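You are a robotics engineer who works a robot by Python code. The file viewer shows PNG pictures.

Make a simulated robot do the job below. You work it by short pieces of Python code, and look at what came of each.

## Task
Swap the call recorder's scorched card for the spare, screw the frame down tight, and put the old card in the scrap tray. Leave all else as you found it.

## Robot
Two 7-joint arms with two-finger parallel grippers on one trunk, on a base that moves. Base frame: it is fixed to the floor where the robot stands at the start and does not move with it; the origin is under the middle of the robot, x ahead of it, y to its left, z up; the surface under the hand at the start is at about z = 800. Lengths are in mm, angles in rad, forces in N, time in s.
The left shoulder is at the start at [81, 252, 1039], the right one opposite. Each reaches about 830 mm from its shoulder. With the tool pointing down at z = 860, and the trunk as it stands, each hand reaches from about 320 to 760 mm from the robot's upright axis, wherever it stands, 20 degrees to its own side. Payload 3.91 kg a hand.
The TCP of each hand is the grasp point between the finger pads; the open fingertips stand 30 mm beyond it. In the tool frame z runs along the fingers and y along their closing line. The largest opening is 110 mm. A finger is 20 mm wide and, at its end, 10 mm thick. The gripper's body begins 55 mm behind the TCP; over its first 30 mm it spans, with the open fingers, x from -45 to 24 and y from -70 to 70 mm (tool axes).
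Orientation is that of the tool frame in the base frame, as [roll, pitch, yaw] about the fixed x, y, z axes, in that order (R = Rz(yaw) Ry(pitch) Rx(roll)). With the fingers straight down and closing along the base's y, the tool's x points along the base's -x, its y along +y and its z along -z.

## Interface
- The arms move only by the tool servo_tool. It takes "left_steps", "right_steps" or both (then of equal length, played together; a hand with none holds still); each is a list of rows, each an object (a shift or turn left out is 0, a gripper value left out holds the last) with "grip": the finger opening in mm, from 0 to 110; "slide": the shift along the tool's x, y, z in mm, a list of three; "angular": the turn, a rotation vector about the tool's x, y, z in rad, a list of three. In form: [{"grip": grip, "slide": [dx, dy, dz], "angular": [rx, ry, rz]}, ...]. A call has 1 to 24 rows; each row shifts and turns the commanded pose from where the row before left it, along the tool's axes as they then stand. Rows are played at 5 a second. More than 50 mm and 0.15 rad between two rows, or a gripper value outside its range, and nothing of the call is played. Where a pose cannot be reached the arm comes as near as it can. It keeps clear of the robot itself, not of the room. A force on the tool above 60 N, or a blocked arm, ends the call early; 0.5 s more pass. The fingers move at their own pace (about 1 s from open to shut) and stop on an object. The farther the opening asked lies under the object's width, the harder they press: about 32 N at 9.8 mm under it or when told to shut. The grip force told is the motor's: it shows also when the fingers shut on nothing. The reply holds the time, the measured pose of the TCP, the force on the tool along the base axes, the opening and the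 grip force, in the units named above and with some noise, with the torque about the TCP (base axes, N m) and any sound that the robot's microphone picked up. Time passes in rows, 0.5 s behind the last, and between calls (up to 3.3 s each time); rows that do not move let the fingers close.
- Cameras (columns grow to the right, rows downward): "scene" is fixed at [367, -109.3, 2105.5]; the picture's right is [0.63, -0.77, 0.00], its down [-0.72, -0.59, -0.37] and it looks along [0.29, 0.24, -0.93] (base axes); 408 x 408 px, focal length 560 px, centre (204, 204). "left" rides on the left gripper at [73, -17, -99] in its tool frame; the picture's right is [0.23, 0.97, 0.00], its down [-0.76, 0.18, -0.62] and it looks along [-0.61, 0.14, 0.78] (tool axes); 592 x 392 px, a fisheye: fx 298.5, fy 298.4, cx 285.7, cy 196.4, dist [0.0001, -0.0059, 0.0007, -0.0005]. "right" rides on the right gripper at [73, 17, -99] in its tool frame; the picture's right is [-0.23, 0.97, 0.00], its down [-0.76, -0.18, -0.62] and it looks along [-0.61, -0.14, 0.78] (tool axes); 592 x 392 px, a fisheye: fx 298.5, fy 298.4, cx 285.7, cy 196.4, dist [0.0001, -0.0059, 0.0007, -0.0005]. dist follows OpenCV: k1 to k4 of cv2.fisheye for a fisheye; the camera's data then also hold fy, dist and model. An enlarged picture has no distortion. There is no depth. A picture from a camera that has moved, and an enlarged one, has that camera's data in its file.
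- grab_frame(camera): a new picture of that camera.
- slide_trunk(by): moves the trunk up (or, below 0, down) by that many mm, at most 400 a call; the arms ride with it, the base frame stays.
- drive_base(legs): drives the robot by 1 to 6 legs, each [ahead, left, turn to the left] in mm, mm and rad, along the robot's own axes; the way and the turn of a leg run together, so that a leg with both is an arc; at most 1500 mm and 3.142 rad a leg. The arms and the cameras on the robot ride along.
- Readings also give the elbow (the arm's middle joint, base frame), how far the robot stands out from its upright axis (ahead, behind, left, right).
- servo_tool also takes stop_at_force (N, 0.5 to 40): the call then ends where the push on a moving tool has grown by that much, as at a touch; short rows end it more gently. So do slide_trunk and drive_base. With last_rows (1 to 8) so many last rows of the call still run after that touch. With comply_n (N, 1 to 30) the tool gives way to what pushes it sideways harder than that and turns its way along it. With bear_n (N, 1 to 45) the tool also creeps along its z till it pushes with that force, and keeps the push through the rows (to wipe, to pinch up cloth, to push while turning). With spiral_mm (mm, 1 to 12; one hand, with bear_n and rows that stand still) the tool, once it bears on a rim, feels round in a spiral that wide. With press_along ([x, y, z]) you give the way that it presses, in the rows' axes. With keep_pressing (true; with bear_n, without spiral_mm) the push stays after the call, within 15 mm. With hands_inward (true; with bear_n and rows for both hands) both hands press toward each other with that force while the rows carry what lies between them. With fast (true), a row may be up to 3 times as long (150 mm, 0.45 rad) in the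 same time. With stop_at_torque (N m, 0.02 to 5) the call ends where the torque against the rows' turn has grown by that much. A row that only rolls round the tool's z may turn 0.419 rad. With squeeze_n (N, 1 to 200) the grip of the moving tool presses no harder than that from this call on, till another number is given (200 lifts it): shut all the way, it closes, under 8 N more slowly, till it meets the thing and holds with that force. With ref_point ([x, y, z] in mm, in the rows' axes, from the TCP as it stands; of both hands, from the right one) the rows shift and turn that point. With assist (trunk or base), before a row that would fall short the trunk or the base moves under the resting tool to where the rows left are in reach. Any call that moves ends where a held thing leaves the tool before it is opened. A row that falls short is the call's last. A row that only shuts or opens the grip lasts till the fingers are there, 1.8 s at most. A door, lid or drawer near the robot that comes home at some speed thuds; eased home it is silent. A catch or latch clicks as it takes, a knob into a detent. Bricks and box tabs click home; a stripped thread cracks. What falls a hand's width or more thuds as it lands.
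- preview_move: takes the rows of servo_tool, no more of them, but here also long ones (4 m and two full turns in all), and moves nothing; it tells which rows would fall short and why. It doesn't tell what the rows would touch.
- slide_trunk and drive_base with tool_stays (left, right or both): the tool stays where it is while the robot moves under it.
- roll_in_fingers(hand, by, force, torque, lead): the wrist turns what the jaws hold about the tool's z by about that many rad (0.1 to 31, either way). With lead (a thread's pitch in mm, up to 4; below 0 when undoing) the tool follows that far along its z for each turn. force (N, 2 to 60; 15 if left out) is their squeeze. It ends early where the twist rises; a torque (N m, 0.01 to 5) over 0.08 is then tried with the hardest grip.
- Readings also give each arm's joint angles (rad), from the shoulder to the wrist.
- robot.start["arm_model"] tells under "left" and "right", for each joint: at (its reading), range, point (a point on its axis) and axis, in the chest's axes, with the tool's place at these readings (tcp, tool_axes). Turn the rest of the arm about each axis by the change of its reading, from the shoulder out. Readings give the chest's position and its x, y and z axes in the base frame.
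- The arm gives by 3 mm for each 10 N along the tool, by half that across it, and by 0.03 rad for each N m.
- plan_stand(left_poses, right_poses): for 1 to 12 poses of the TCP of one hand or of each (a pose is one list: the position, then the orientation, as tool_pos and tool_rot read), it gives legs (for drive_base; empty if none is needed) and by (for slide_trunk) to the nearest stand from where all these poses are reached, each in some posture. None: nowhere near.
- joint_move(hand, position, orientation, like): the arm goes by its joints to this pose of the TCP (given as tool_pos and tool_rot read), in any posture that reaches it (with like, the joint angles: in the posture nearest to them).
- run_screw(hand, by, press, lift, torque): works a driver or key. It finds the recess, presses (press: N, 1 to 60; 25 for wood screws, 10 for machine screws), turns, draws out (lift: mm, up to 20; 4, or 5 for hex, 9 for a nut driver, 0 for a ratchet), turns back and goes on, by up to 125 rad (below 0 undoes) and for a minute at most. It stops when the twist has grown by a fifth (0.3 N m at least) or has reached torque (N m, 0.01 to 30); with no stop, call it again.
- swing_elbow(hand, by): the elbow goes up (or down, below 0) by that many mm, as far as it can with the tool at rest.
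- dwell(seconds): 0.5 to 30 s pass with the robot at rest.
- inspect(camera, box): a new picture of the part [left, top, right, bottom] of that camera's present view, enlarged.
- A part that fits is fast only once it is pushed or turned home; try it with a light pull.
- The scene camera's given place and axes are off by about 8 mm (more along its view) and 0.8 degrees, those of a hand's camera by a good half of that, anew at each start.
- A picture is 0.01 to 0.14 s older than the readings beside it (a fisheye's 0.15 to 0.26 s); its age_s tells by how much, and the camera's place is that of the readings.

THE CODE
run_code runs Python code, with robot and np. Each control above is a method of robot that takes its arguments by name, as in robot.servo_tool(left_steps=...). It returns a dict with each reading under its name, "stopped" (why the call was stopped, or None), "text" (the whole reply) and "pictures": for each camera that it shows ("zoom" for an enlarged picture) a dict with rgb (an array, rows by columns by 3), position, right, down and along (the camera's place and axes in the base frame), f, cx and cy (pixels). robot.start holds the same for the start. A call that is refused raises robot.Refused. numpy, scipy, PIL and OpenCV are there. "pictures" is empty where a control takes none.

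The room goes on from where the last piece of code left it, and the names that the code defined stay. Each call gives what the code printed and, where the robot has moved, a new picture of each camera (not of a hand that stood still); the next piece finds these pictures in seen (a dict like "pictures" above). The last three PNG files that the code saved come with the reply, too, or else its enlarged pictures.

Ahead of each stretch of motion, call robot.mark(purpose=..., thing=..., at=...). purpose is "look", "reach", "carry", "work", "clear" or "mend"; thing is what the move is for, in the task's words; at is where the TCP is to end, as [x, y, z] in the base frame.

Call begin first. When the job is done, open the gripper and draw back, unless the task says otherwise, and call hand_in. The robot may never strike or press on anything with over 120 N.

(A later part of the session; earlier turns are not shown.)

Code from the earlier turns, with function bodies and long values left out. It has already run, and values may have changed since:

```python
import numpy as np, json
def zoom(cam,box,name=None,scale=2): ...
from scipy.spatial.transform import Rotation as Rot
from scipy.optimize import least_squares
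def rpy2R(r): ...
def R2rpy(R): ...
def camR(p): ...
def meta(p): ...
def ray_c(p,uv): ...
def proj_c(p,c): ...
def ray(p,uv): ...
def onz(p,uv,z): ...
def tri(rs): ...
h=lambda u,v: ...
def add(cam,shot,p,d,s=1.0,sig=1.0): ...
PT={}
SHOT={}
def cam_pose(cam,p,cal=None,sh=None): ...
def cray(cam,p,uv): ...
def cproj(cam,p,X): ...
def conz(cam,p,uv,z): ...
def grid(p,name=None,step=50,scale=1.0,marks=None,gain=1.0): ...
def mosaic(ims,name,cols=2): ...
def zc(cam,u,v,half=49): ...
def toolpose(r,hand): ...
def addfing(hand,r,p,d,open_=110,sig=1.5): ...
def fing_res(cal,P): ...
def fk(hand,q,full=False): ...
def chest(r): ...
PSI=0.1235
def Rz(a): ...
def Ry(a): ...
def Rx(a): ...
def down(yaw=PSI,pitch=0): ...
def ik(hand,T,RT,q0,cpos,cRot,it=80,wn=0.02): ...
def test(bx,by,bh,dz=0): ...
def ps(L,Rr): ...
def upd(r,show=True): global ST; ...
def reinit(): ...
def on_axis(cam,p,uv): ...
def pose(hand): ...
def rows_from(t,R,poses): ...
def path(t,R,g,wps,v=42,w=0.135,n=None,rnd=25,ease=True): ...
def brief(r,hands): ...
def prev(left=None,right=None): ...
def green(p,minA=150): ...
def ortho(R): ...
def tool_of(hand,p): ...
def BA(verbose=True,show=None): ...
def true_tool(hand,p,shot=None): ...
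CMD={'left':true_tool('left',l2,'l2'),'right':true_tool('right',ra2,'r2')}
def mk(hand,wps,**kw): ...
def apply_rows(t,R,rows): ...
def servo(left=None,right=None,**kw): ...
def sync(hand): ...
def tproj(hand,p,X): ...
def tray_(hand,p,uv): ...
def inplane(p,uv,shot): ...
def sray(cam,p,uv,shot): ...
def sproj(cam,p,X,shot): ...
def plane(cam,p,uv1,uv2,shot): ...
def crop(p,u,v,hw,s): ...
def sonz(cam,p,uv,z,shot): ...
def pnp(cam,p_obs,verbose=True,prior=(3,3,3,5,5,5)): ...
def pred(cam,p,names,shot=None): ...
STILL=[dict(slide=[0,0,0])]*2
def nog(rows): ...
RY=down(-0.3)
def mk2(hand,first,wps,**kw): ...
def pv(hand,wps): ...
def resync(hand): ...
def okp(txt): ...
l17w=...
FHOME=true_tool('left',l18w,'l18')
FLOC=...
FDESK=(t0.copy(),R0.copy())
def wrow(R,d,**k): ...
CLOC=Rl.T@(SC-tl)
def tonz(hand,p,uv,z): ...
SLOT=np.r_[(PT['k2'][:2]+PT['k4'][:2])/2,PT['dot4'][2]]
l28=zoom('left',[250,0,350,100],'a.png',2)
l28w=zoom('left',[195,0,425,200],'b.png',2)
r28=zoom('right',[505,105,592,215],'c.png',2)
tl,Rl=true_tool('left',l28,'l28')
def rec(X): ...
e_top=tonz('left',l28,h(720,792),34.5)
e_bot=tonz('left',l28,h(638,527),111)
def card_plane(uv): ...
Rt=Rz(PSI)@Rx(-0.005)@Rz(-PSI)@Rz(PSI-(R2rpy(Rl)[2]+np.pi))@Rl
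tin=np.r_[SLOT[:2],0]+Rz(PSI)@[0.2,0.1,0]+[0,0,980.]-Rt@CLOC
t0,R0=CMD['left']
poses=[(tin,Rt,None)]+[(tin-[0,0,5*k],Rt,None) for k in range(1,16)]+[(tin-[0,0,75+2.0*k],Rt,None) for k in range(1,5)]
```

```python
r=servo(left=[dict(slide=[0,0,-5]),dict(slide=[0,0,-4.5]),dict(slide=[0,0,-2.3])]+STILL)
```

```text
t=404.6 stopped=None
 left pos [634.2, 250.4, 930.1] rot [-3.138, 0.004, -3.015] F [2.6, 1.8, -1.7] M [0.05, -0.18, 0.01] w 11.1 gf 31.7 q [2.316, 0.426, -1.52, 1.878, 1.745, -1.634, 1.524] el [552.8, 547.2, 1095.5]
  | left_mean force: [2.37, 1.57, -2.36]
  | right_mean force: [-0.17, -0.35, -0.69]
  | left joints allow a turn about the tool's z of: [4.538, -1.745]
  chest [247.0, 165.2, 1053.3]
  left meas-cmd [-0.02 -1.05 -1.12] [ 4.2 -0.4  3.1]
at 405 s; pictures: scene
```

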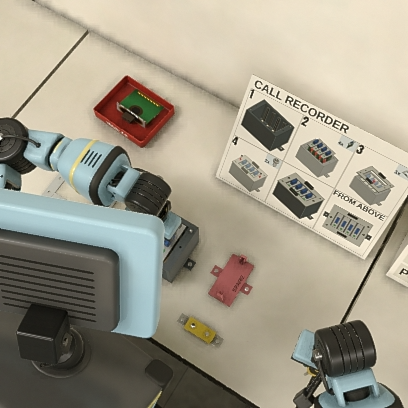

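```python
t0,R0=CMD['left']
tgt=FDESK[0]+[0,0,20]
rows=[dict(grip=20)]+mk2('left',[(t0+[0,0,12],None,20),(t0+[0,0,32],None,20)],[(np.array([618,320,985.]),down(-0.25),24),(np.array([585,455,950.]),down(-1.1),28),(tgt+[0,0,15],FDESK[1],30),(tgt,FDESK[1],30)],rnd=15)+STILL
t,R=CMD['left']
for row in rows: t,R=apply_rows(t,R,[row]); print((t+R@[0,0,31]).round(),end=' ')
txt=robot.preview_move(left_steps=rows)['text']; print(len(rows),txt)
if okp(txt):
    robot.mark(purpose='reach',thing='frame',at=[float(x) for x in FDESK[0]])
    r=servo(left=rows)
    l31w=zoom('left',[230,0,490,260],'b.png',2)
    s31=zoom('scene',[130,195,198,263],'c.png',2)
```

```text
[634. 251. 900.] [634. 251. 912.] [634. 251. 932.] [631. 266. 937.] [625. 291. 945.] [619. 315. 952.] [614. 337. 949.] [609. 359. 944.] [603. 380. 938.] [598. 402. 933.] [593. 423. 927.] [588. 444. 922.] [582. 463. 904.] [577. 478. 872.] [572. 492. 841.] [572. 494. 823.] [572. 494. 823.] [572. 494. 823.] 18 every row is in reach
t=408.8 stopped=None
 left pos [569.2, 493.6, 853.8] rot [-3.139, 0.0, 1.696] F [0.4, 0.1, -0.5] M [-0.01, 0.01, -0.01] w 29.0 gf 0.1 q [2.021, 1.213, -1.412, 2.248, 1.559, -1.628, -0.478] el [372.1, 724.9, 1026.8]
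  | left_mean force: [0.12, -0.13, -0.35]
  | right_mean force: [0.38, 0.22, -0.52]
  | left joints allow a turn about the tool's z of: [2.443, -3.491]
  chest [246.6, 165.1, 1053.2]
  left meas-cmd [-2.4 -0.9 -0.5] [-0.3  2.6  1.7]
at 409 s; pictures: scene, left, b.png, c.png
```

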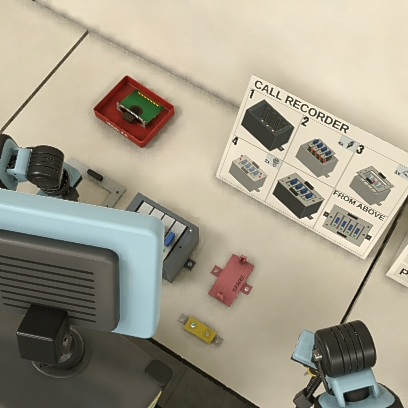

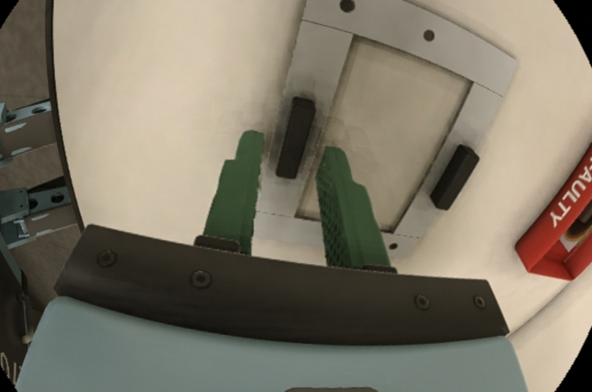

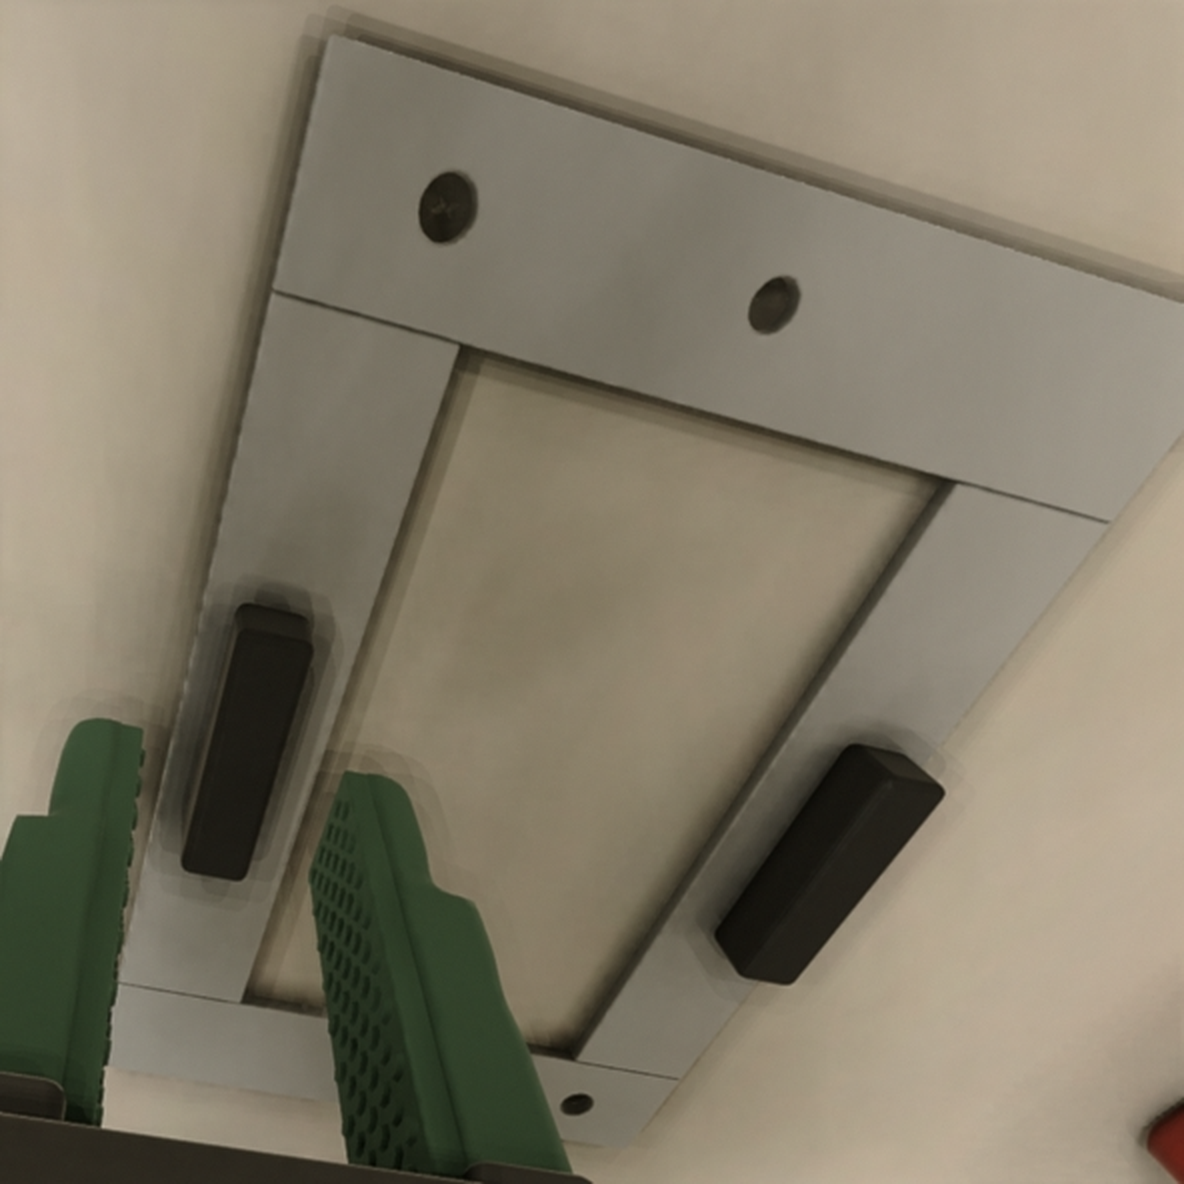

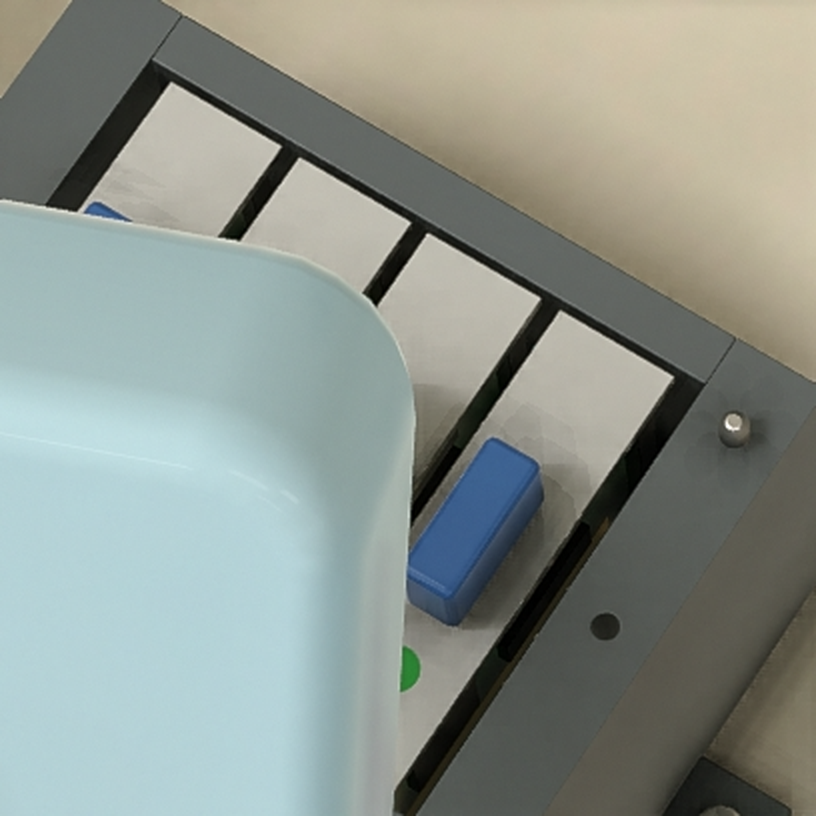

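```python
def fitobj(hand,p,loc,d,s=2,prior=(5,5,30,5,5,20)):
    "pose (t,R) in the tool frame of the points loc"
    def f(x):
        R=Rot.from_rotvec(x[3:]/1000).as_matrix()
        return np.concatenate([tproj(hand,p,x[:3]+R@loc[n])-np.array(uv)/s for n,uv in d.items()]+[x/np.array(prior)])
    o=least_squares(f,np.zeros(6)); print('fit',o.x,'res',o.fun[:-6].round(1))
    return o.x[:3],Rot.from_rotvec(o.x[3:]/1000).as_matrix()
dt,dR=fitobj('left',l31w,FLOC,dict(NL=(331,36),holeNL=(448,207),seamNL=(273,291),wNL=(459,345),wFL=(957,484),seamFL=(1110,522),wNR=(242,1002),wFR=(578,1061),seamFR=(679,1079),holeFR=(577,1104)))
resync('left'); t0,R0=CMD['left']
FG=(t0+R0@dt,R0@dR); print(FG[0],R2rpy(FG[1]).round(4).tolist())
r=servo(left=mk('left',[(FG[0]+[0,0,0.3],FG[1],24)],n=3)+[dict(grip=0)]+STILL)
l32w=zoom('left',[230,0,490,260]); grid(l32w,'b.png',scale=2,marks={n:tproj('left',l32w,X) for n,X in FLOC.items()})
```

```text
fit [ 1.45  1.38 18.62 -2.65  2.55 -2.05] res [ 0.3 -0.3 -0.3  0.5  0.4  0.2  0.2  0.   0.  -0.6 -0.2 -0.2 -0.4  0.6 -1.  -0.5  0.3  0.2  0.4  0.4]
[570.57 494.76 835.25] [-3.1413, -0.0032, 1.6975]
t=411.1 stopped=None
 left pos [570.8, 495.7, 837.1] rot [3.139, -0.005, 1.701] F [0.3, -0.1, 0.3] M [-0.07, -0.06, -0.01] w 11.5 gf 32.0 q [1.983, 1.216, -1.429, 2.248, 1.508, -1.597, -0.483] el [367.4, 728.8, 1023.9]
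  | left_mean force: [-0.25, 0.24, -0.29]
  | right_mean force: [0.03, 0.08, -0.74]
  | left joints allow a turn about the tool's z of: [2.443, -3.491]
  chest [246.7, 165.1, 1053.2]
  left meas-cmd [0.23 0.94 1.55] [ 2.1 -2.6  3.5]
at 411 s; pictures: scene, left, b.png
```

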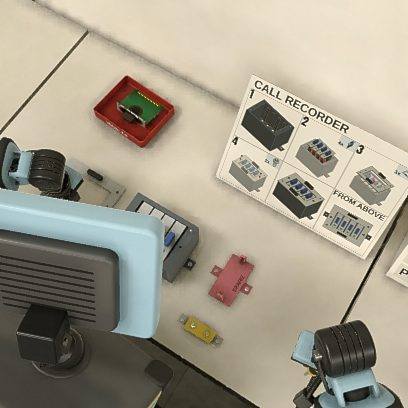

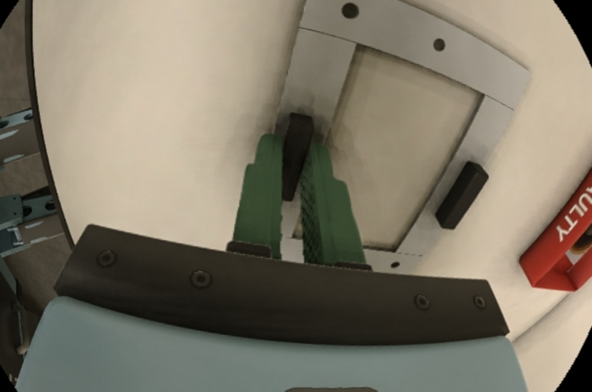

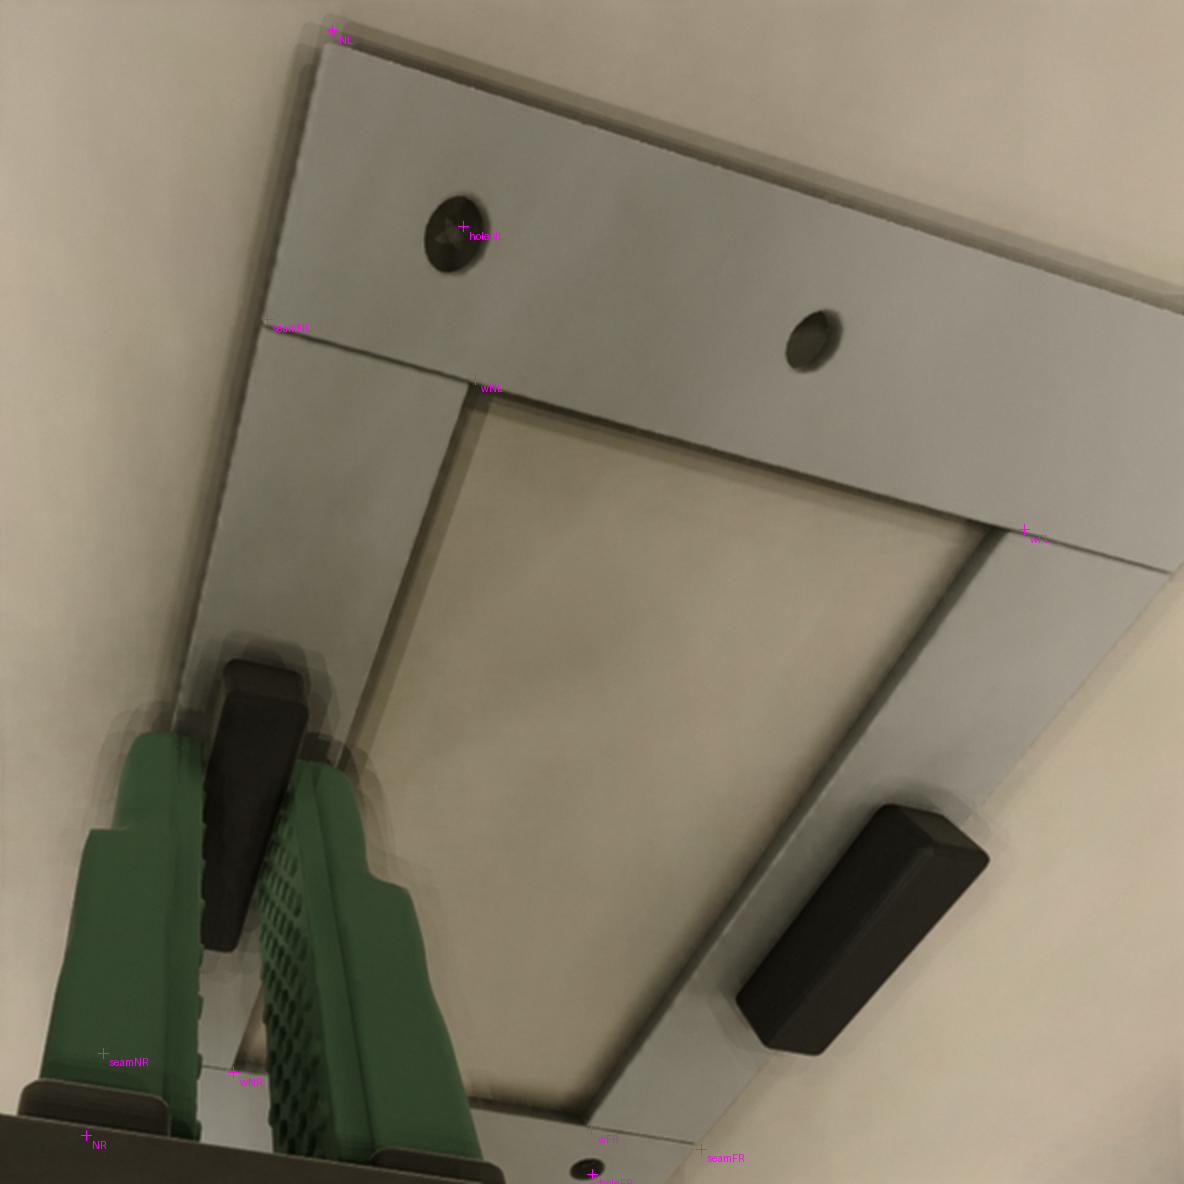

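```python
dt,dR=fitobj('left',l32w,FLOC,dict(NL=(325,43),holeNL=(457,234),seamNL=(261,323),wNL=(468,383),wFL=(1008,531),seamFL=(1170,573),wNR=(231,1070),wFR=(584,1127),seamFR=(694,1143),holeFR=(587,1169)))
RF=FHOME[1]@dR.T; TF=FHOME[0]-RF@dt; print(TF,R2rpy(RF).round(4).tolist())
t0,R0=CMD['left']; CMD['left']=((t0+pose('left')[0])/2,ortho(R0+pose('left')[1])); t0,R0=CMD['left']
rows=mk('left',[(t0+[0,0,65],None,None),(np.array([t0[0],t0[1]-12,980.]),RF,None),(np.array([TF[0],TF[1],980.]),RF,None),(TF+[0,0,12],RF,None)],rnd=18)+STILL
t,R=CMD['left']
for row in rows: t,R=apply_rows(t,R,[row]); print((t+R@(dt+dR@FLOC['NR'])).round(),end=' ')
txt=robot.preview_move(left_steps=rows)['text']; print(len(rows),txt)
if okp(txt):
    robot.mark(purpose='carry',thing='frame',at=[float(x) for x in TF])
    r=servo(left=rows)
    l33w=zoom('left',[230,0,490,260],'b.png',2)
    l33a=zoom('left',[305,0,405,100],'a.png',1); l33b=zoom('left',[345,215,445,315],'c.png',1)
```

```text
fit [-0.71 -0.27  1.63  3.22 -1.51  1.21] res [ 0.6 -0.5 -1.1 -0.1  0.6  0.7 -0.4  0.1 -0.3  0.3  0.4 -0.1 -0.4 -0.5  0.6 -1.   0.1  0.6 -0.2  0.3]
[582.69 259.5  936.68] [3.1402, -0.0066, 1.6947]
[571. 409. 826.] [571. 408. 866.] [571. 403. 905.] [571. 394. 940.] [573. 359. 946.] [575. 319. 946.] [577. 279. 946.] [579. 239. 946.] [581. 200. 946.] [583. 174. 932.] [583. 173. 914.] [583. 173. 914.] [583. 173. 914.] 13 every row is in reach
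t=413.9 stopped=None
 left pos [584.2, 260.3, 950.3] rot [-3.14, -0.004, 1.7] F [-0.6, -0.1, -1.6] M [-0.01, 0.03, 0.02] w 11.5 gf 31.9 q [2.292, 0.468, -1.401, 2.051, 1.787, -1.723, 0.103] el [544.3, 561.7, 1086.3]
  | left_mean force: [0.14, -0.16, -1.92]
  | right_mean force: [-0.37, -0.21, -0.72]
  | left joints allow a turn about the tool's z of: [3.142, -2.967]
  chest [247.6, 164.6, 1052.1]
  left meas-cmd [1.51 0.8  1.62] [-2.9  2.6  5.3]
at 414 s; pictures: scene, left, b.png, a.png, c.png
```

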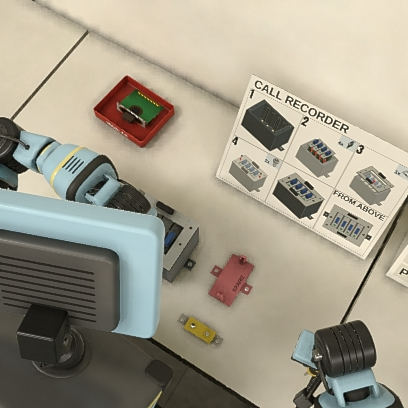

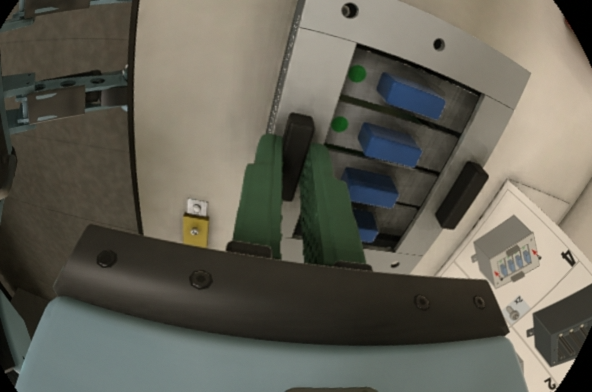

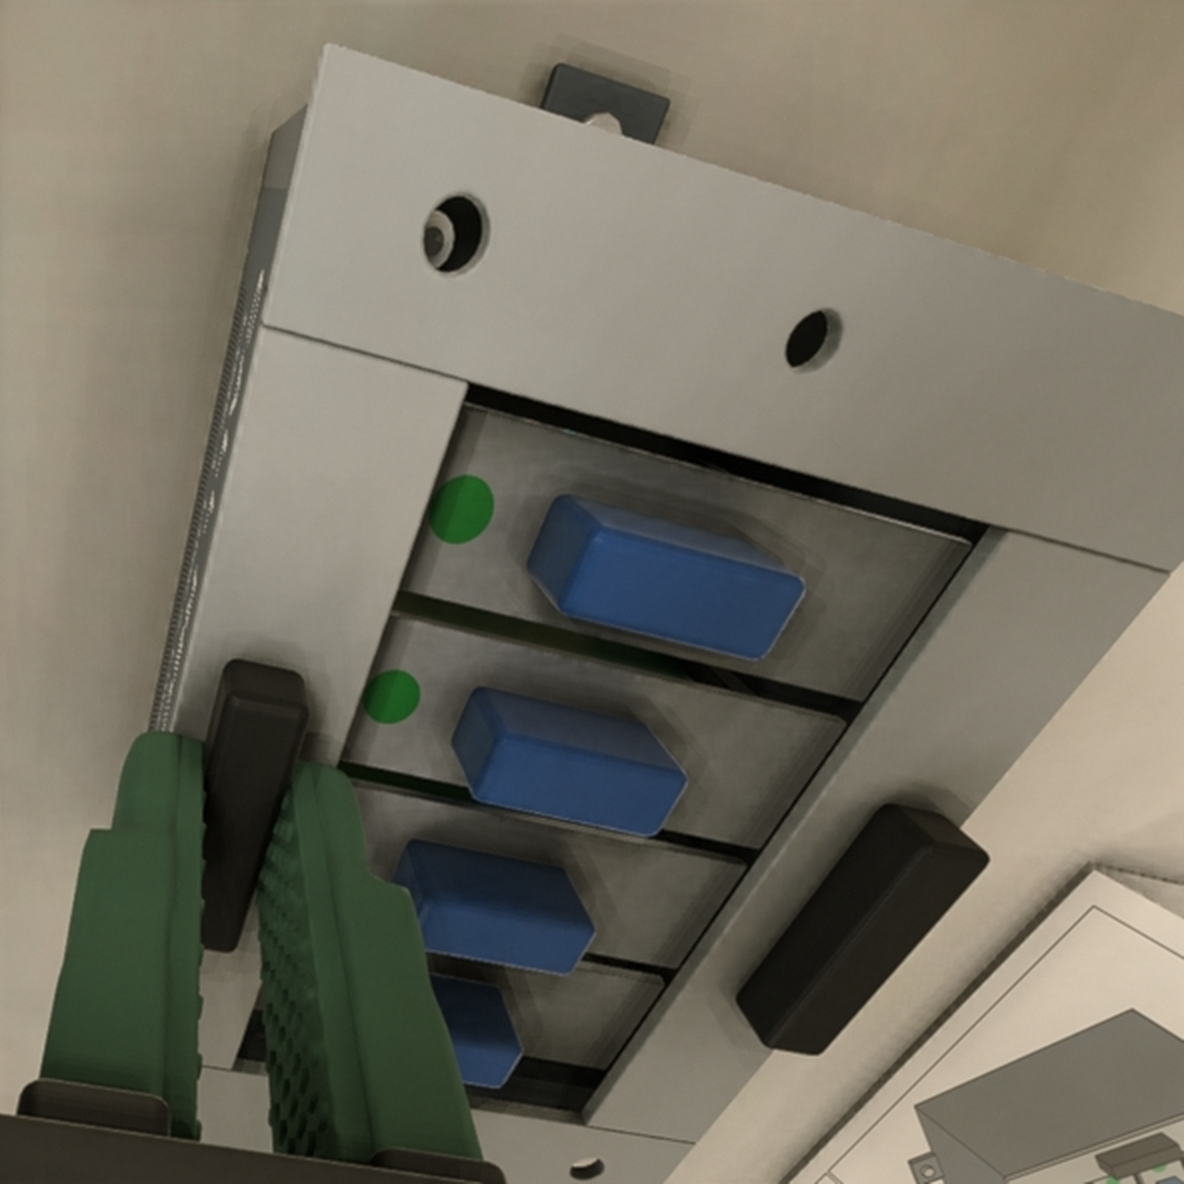

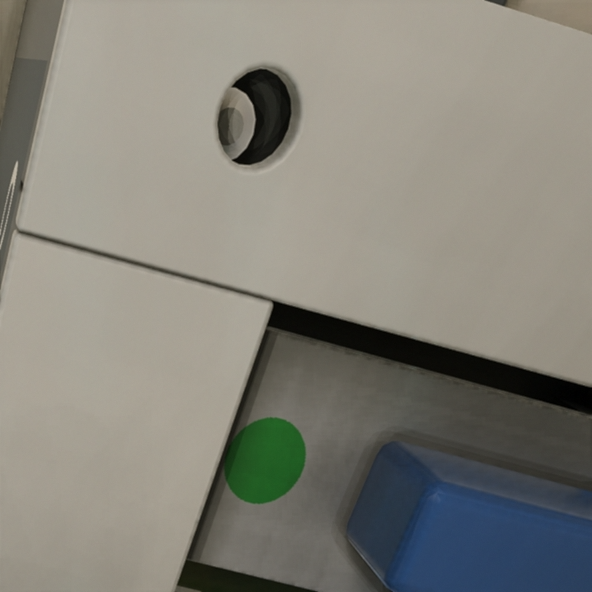

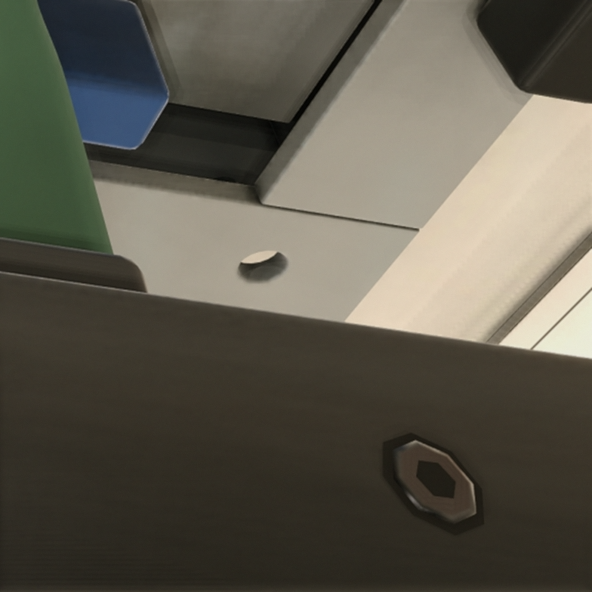

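```python
ref=dict(a1=((814,585),916),a2=((773,656),916),a3=((568,494),898.5),b1=((696,779),916),b2=((664,834),916),t1=((563,59),801.5),t2=((678,94),801.5))
for n,(uv,z) in ref.items(): PT['_'+n]=sonz('left',l17w,h(*uv),z,'l17')
SHOT['l33']=pnp('left',[(l33w,dict(_a1=(806,587),_a2=(763,658),_a3=(561,495),_b1=(687,780),_b2=(654,835),_t1=(556,64),_t2=(670,99),dot1=(461,509),dot2=(390,696)),2)],prior=(1.2,1.2,1.2,2,2,2))
tl,Rl=true_tool('left',l33w,'l33'); print(tl,R2rpy(Rl).round(4).tolist())
for n in ('holeNL','holeFR','NR','FL'): print(n,tl+Rl@(dt+dR@FLOC[n])-PT[n])
print('pin top',sonz('left',l33w,h(434,240),906,'l33')-PT['holeNL'],sonz('left',l17w,h(439,241),906,'l17')-PT['holeNL'])
```

```text
pnp [ 0.29 -0.55 -0.01  0.78  0.79 -1.07] +- [0.35 0.27 0.46 1.53 1.83 1.47] res [-0.9 -0.3  0.2 -0.4 -0.8 -0.1  0.  -0.   0.6 -0.  -0.  -0.5  0.2 -0.1  0.2  0.7  0.8  0.6]
[583.23 260.67 949.63] [3.1404, -0.0077, 1.6989]
holeNL [ 0.18  1.2  13.06]
holeFR [ 0.7   1.66 12.88]
NR [ 0.82  1.24 12.88]
FL [ 0.07  1.62 13.05]
pin top [0.05 0.2  3.79] [-0.33 -0.03  3.79]
at 414 s; pictures: none, as the robot has not moved
```

```python
CMD['left']=(tl*0.75+CMD['left'][0]*0.25,ortho(3*Rl+CMD['left'][1])); t0,R0=CMD['left']
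poses=[(TF+[0,0,z],RF,None) for z in (10,7.5,5.5,4,2.5,1.2,0,-1,-2,-3)]
r=servo(left=rows_from(t0,R0,poses)+STILL,stop_at_force=6)
l34w=zoom('left',[230,0,490,260],'b.png',2)
```

```text
t=416.6 stopped=stopped in row 11 (left hand): the force on the tool changed by as much as was asked; the commanded pose now lies on the row's line, as far along as the tool got
 left pos [582.2, 259.3, 936.5] rot [3.141, -0.005, 1.693] F [0.7, 0.8, 0.5] M [0.04, -0.07, 0.03] w 11.5 gf 32.0 q [2.269, 0.468, -1.415, 2.066, 1.758, -1.709, 0.105] el [547.0, 559.2, 1082.0]
  | left joints allow a turn about the tool's z of: [3.142, -2.967]
  | stopped in row 11 (left hand): the force on the tool changed by as much as was asked; the commanded pose now lies on the row's line, as far along as the tool got
  chest [247.5, 164.7, 1052.1]
  left meas-cmd [-0.49 -0.2   2.82] [-1.7  0.6 -1.7]
at 417 s; pictures: scene, left, b.png
```

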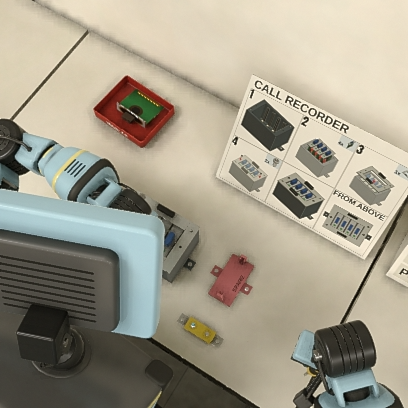

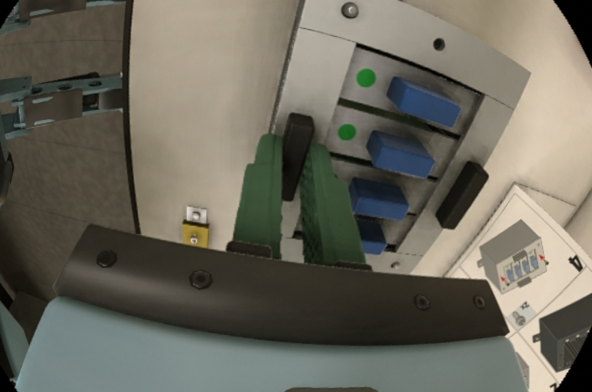

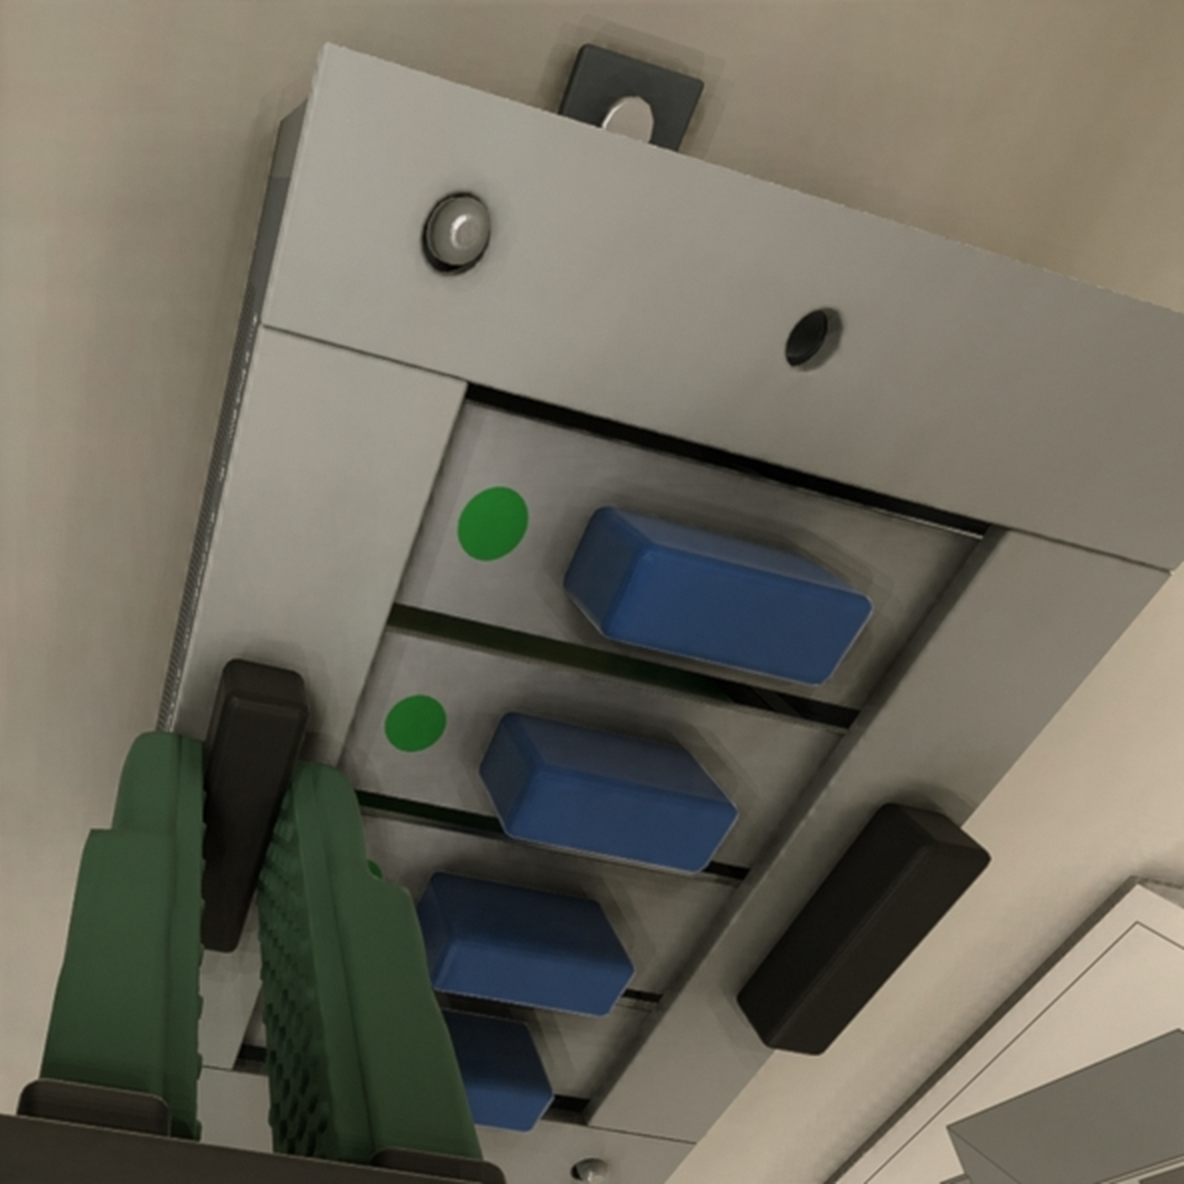

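```python
s35=zoom('scene',[168,296,236,364]); mosaic([crop(s35,204,204,90,5)],'a.png',cols=1)
r35=zoom('right',[410,0,495,75],'b.png',2)
print({n:(cproj('scene',s35,PT[n])-114)*5 for n in ('yL','yR')})
```

```text
{'yL': array([193.77, 325.66]), 'yR': array([594.73, 576.27])}
at 417 s; pictures: a.png, b.png
```

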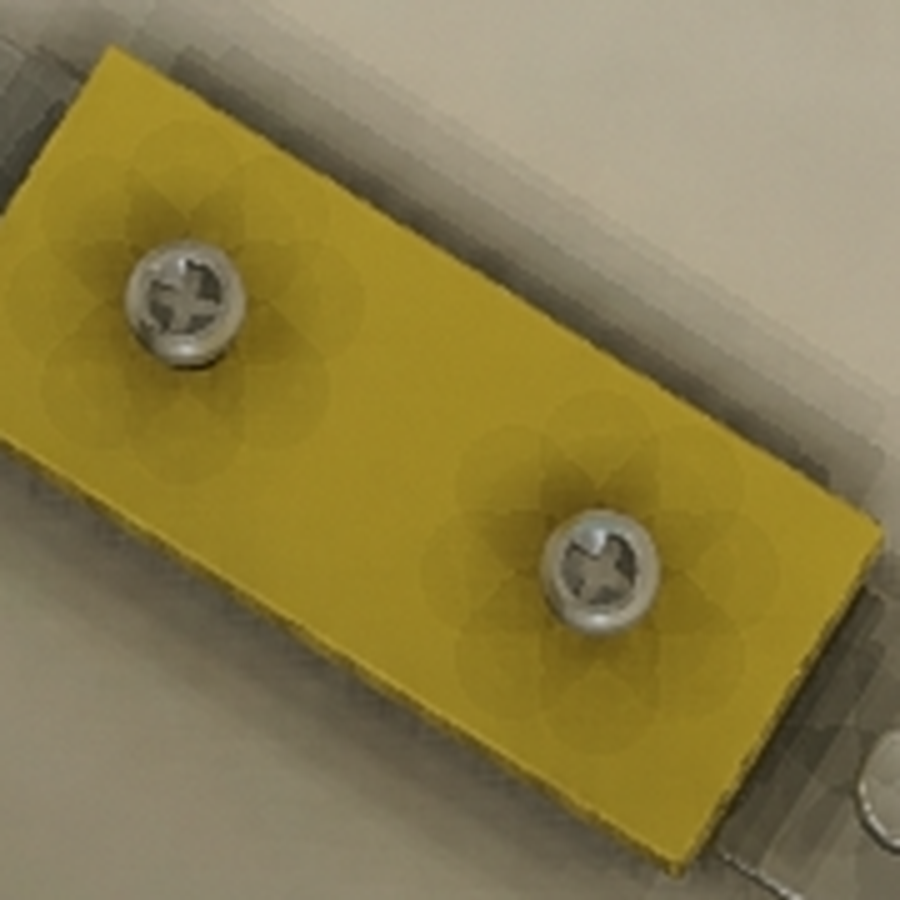

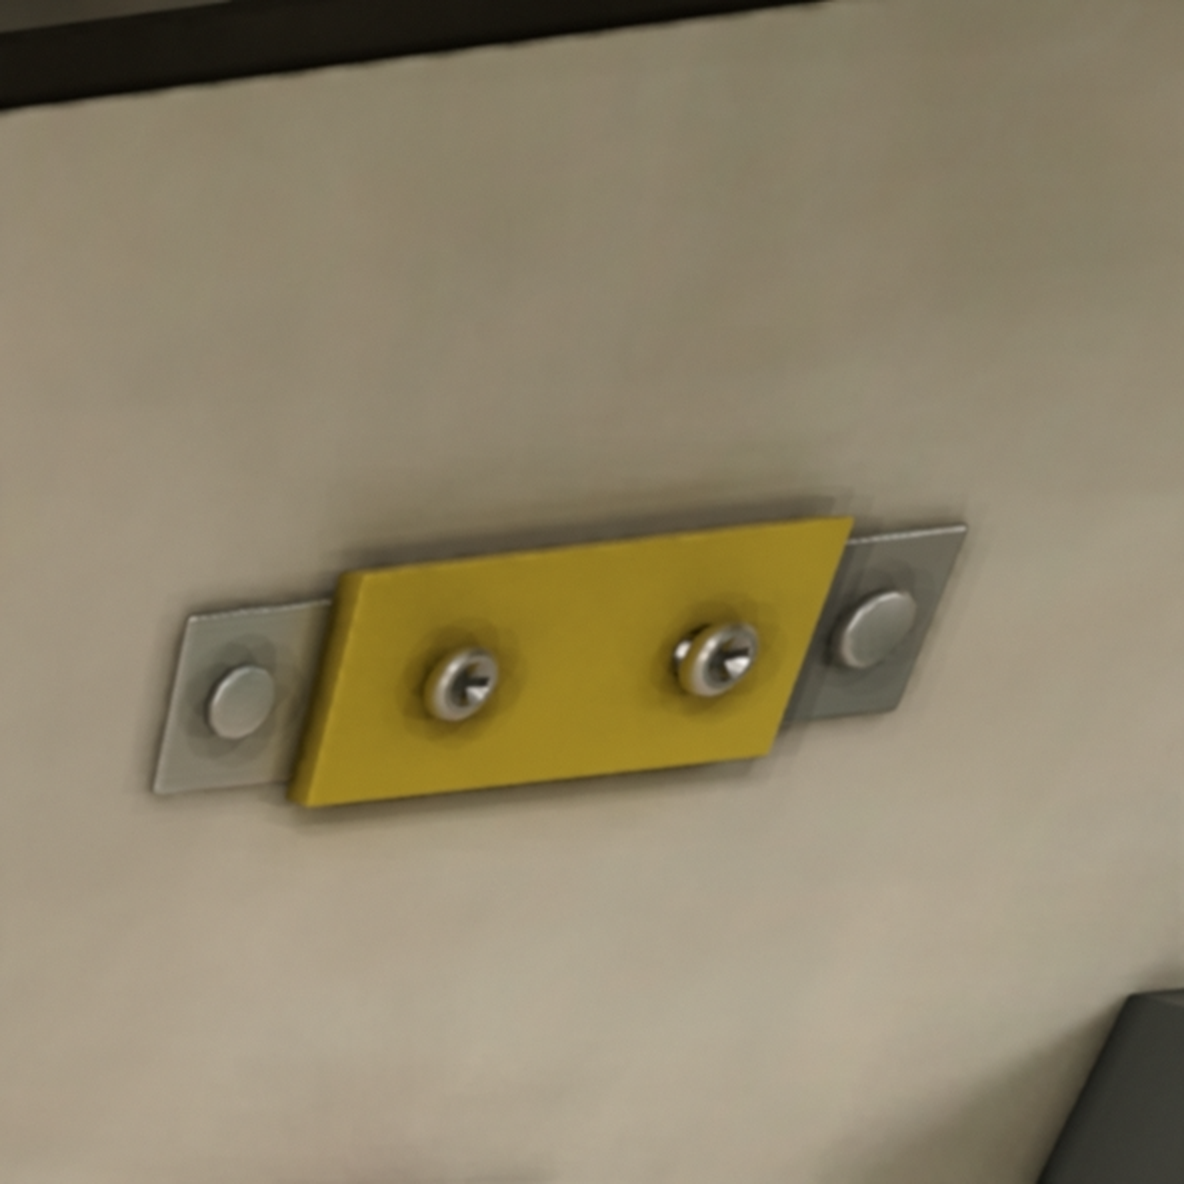

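```python
resync('left'); t0,R0=CMD['left']
tgt=PT['yR']+[0,0,46]
rows=[dict(grip=26)]+mk2('left',[(t0+[0,0,14],None,26)],[(np.array([572,225,968.]),down(-1.3),22),(np.array([550,120,945.]),down(-0.75),20),(tgt+[0,0,18],RY,18),(tgt,RY,18)],rnd=15)+STILL
t,R=CMD['left']
for row in rows: t,R=apply_rows(t,R,[row]); print((t+R@[0,0,31]).round(),end=' ')
txt=robot.preview_move(left_steps=rows)['text']; print(len(rows),txt)
if okp(txt):
    robot.mark(purpose='reach',thing='right frame screw',at=[float(x) for x in PT['yR']+[0,0,33.6]])
    r=servo(left=rows)
    l36=zoom('left',[243,105,341,203]); grid(l36,'a.png',scale=2,marks={'ax%d'%z:tproj('left',l36,[0,0,z]) for z in (39.7,46)})
    l36w=zoom('left',[210,50,430,230],'b.png',2)
```

```text
[583. 260. 905.] [583. 260. 919.] [577. 241. 929.] [569. 213. 934.] [564. 187. 929.] [559. 162. 923.] [553. 136. 918.] [549. 111. 906.] [547.  86. 884.] [545.  61. 861.] [543.  38. 837.] [543.  35. 821.] [543.  35. 821.] [543.  35. 821.] 14 every row is in reach
t=419.7 stopped=None
 left pos [542.4, 36.3, 852.3] rot [3.138, 0.003, 2.839] F [-0.4, 0.4, 0.1] M [0.0, -0.01, 0.0] w 18.6 gf 0.1 q [2.257, -0.213, -1.662, 1.63, 1.663, -1.456, 1.466] el [570.1, 339.3, 1073.9]
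  | left_mean force: [-0.05, -0.22, -0.58]
  | right_mean force: [-0.25, -0.59, -0.56]
  | left joints allow a turn about the tool's z of: [4.363, -0.873]
  chest [247.7, 164.0, 1054.4]
  left meas-cmd [-0.5   1.07  0.7 ] [ 2.5 -3.9 -2.6]
at 420 s; pictures: scene, left, a.png, b.png
```

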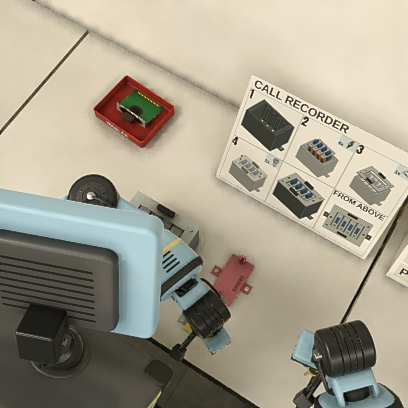

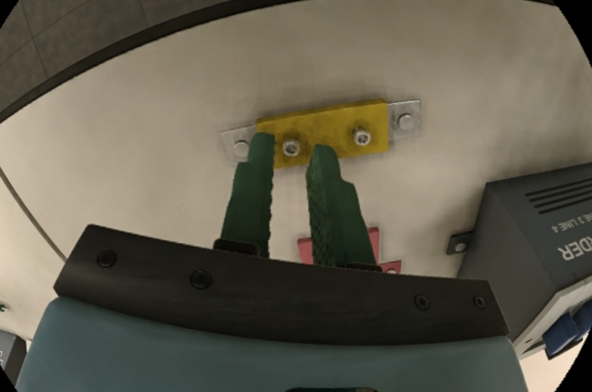

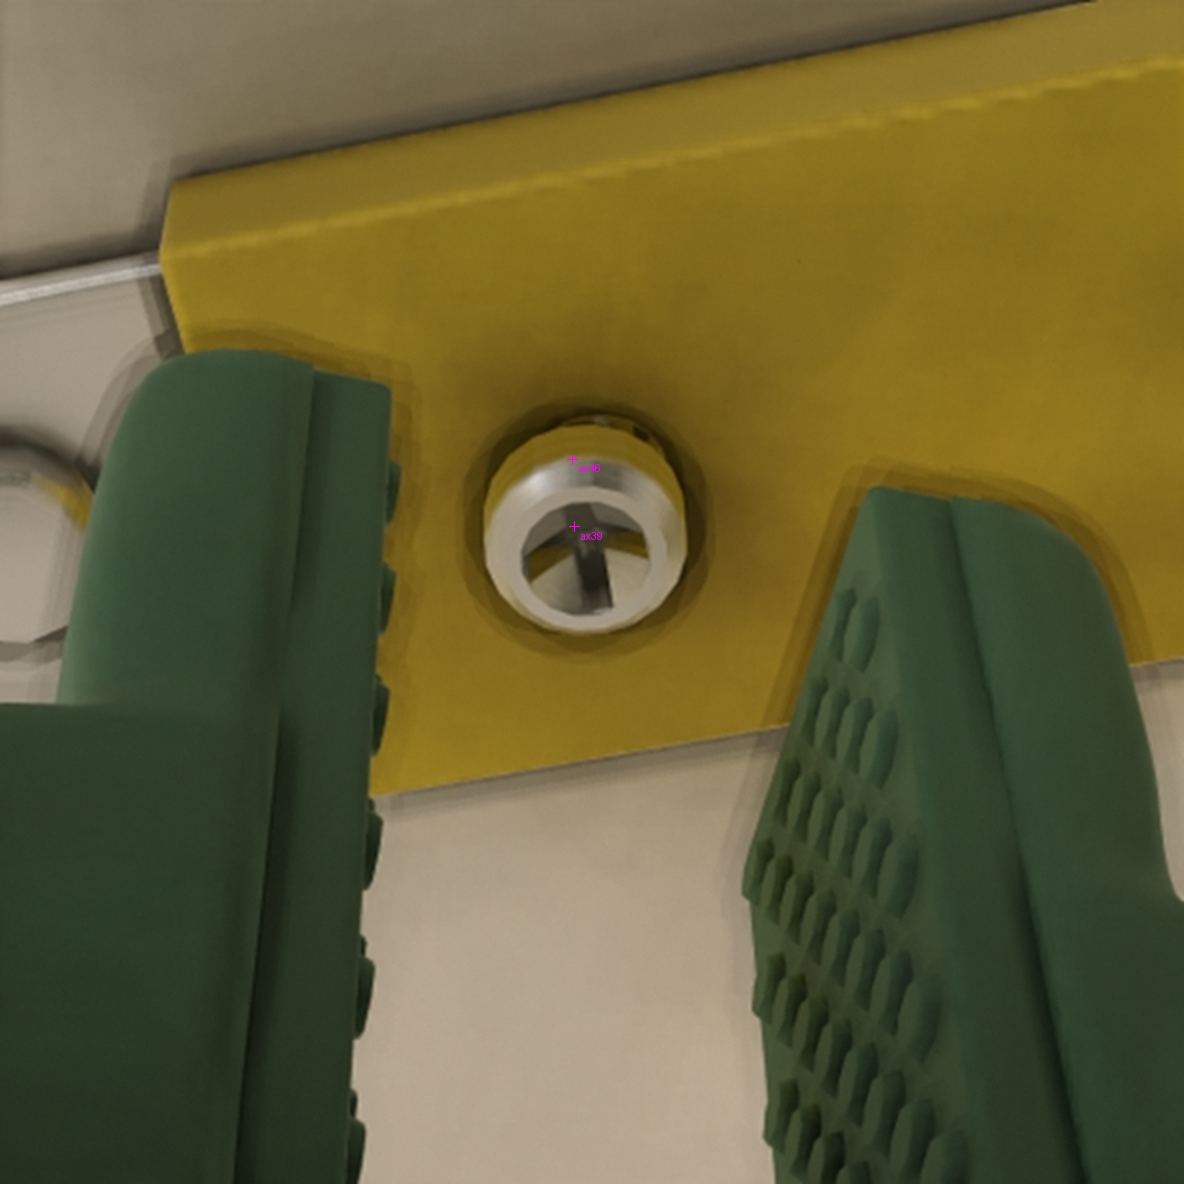

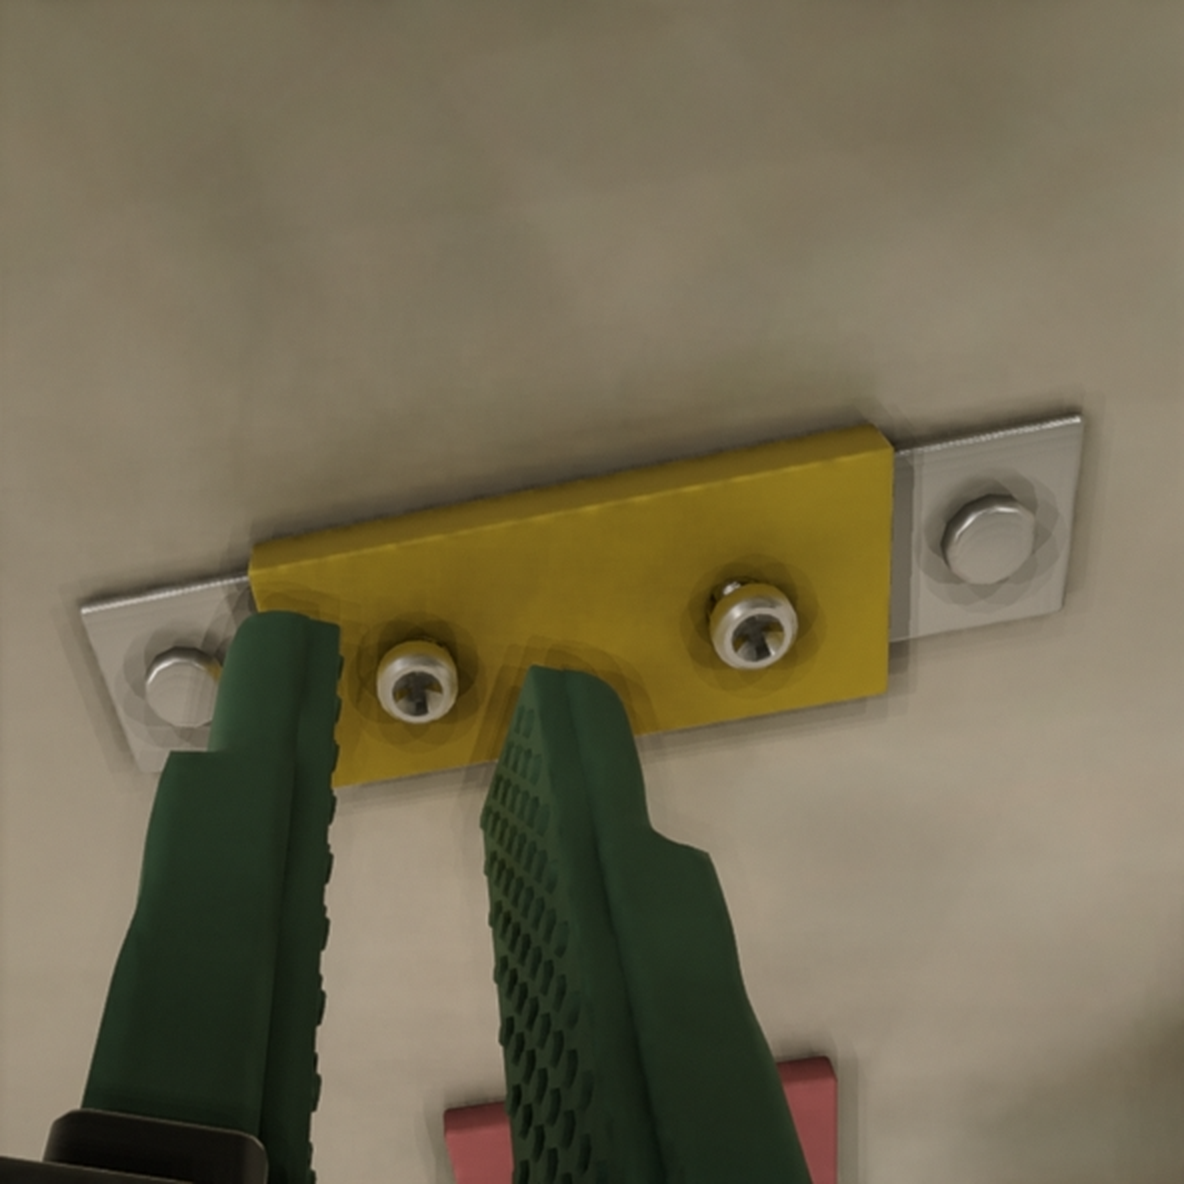

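```python
SHOT['l36']=pnp('left',[(l36w,dict(ybR=(185,689),ybL=(988,543),yNR=(249,571),yFL=(886,693)),2)],prior=(1,1,1,2,2,2))
SHOT['r35']=pnp('right',[(r35,dict(ybR=(242,702),ybL=(877,629),yNR=(359,574),yFR=(313,807),yFL=(768,755)),2)],prior=(1,1,1,2,2,2))
tl,Rl=true_tool('left',l36,'l36'); print(tl,R2rpy(Rl).round(4).tolist(),CMD['left'][0])
HR=tri([sray('left',l36,h(585,558),'l36'),sray('right',r35,h(474,684),'r35'),cray('scene',s35,np.array([600,571])/5+114)]); print(HR,HR[0]-PT['yR'])
HL=tri([sray('left',l36w,h(757,636),'l36'),sray('right',r35,h(733,659),'r35'),cray('scene',s35,np.array([185,298])/5+114)]); print(HL,HL[0]-PT['yL'])
X=sonz('left',l36,h(585,558),812.2,'l36'); print(X,Rl.T@(X-tl))
```

```text
pnp [ 0.27  1.21 -0.22 -0.66  0.46 -1.08] +- [0.34 0.33 0.4  1.9  1.87 1.61] res [-0.1  0.6  0.7 -0.2  0.   0.5 -0.6 -0.7]
pnp [-0.25  0.74  0.5  -0.76 -0.49  0.19] +- [0.66 0.7  0.78 1.63 1.46 1.55] res [ 0.3 -0.3  0.4 -1.   2.   1.4 -2.6 -0.1 -0.3  0.1]
[541.52  34.02 851.83] [3.138, 0.0033, 2.8417] [542.9   35.23 851.6 ]
(array([542.49,  34.44, 813.67]), [np.float64(0.1), np.float64(0.2), np.float64(0.2)]) [-0.41 -0.8   8.07]
(array([538.57,  71.82, 813.33]), [np.float64(0.1), np.float64(0.2), np.float64(0.1)]) [0.19 0.85 7.75]
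[543.26  34.47 812.2 ] [-1.4   0.8  39.64]
at 420 s; pictures: none, as the robot has not moved
```

```python
CMD['left']=(tl*0.75+CMD['left'][0]*0.25,ortho(Rl+CMD['left'][1]))
r=servo(left=mk('left',[(np.array([542.55,34.45,840.3]),RY,16)],n=3)+[dict(grip=0)]+STILL,squeeze_n=20)
l37=zoom('left',[243,105,341,203]); grid(l37,'a.png',scale=2,marks={'ax%d'%z:tproj('left',l37,[0,0,z]) for z in (27,39)})
```

```text
t=421.7 stopped=None
 left pos [543.6, 36.0, 839.3] rot [-3.141, -0.002, 2.842] F [0.0, 0.3, 0.1] M [0.01, 0.01, -0.01] w 7.8 gf 22.4 q [2.234, -0.211, -1.679, 1.625, 1.646, -1.44, 1.459] el [572.1, 340.7, 1067.7]
  | left_mean force: [-0.32, 0.25, 0.08]
  | right_mean force: [0.07, -0.1, -1.22]
  | left joints allow a turn about the tool's z of: [4.363, -1.396]
  chest [247.7, 164.0, 1054.4]
  left meas-cmd [ 1.05  1.55 -1.  ] [0.  2.1 0.4]
at 422 s; pictures: scene, left, a.png
```

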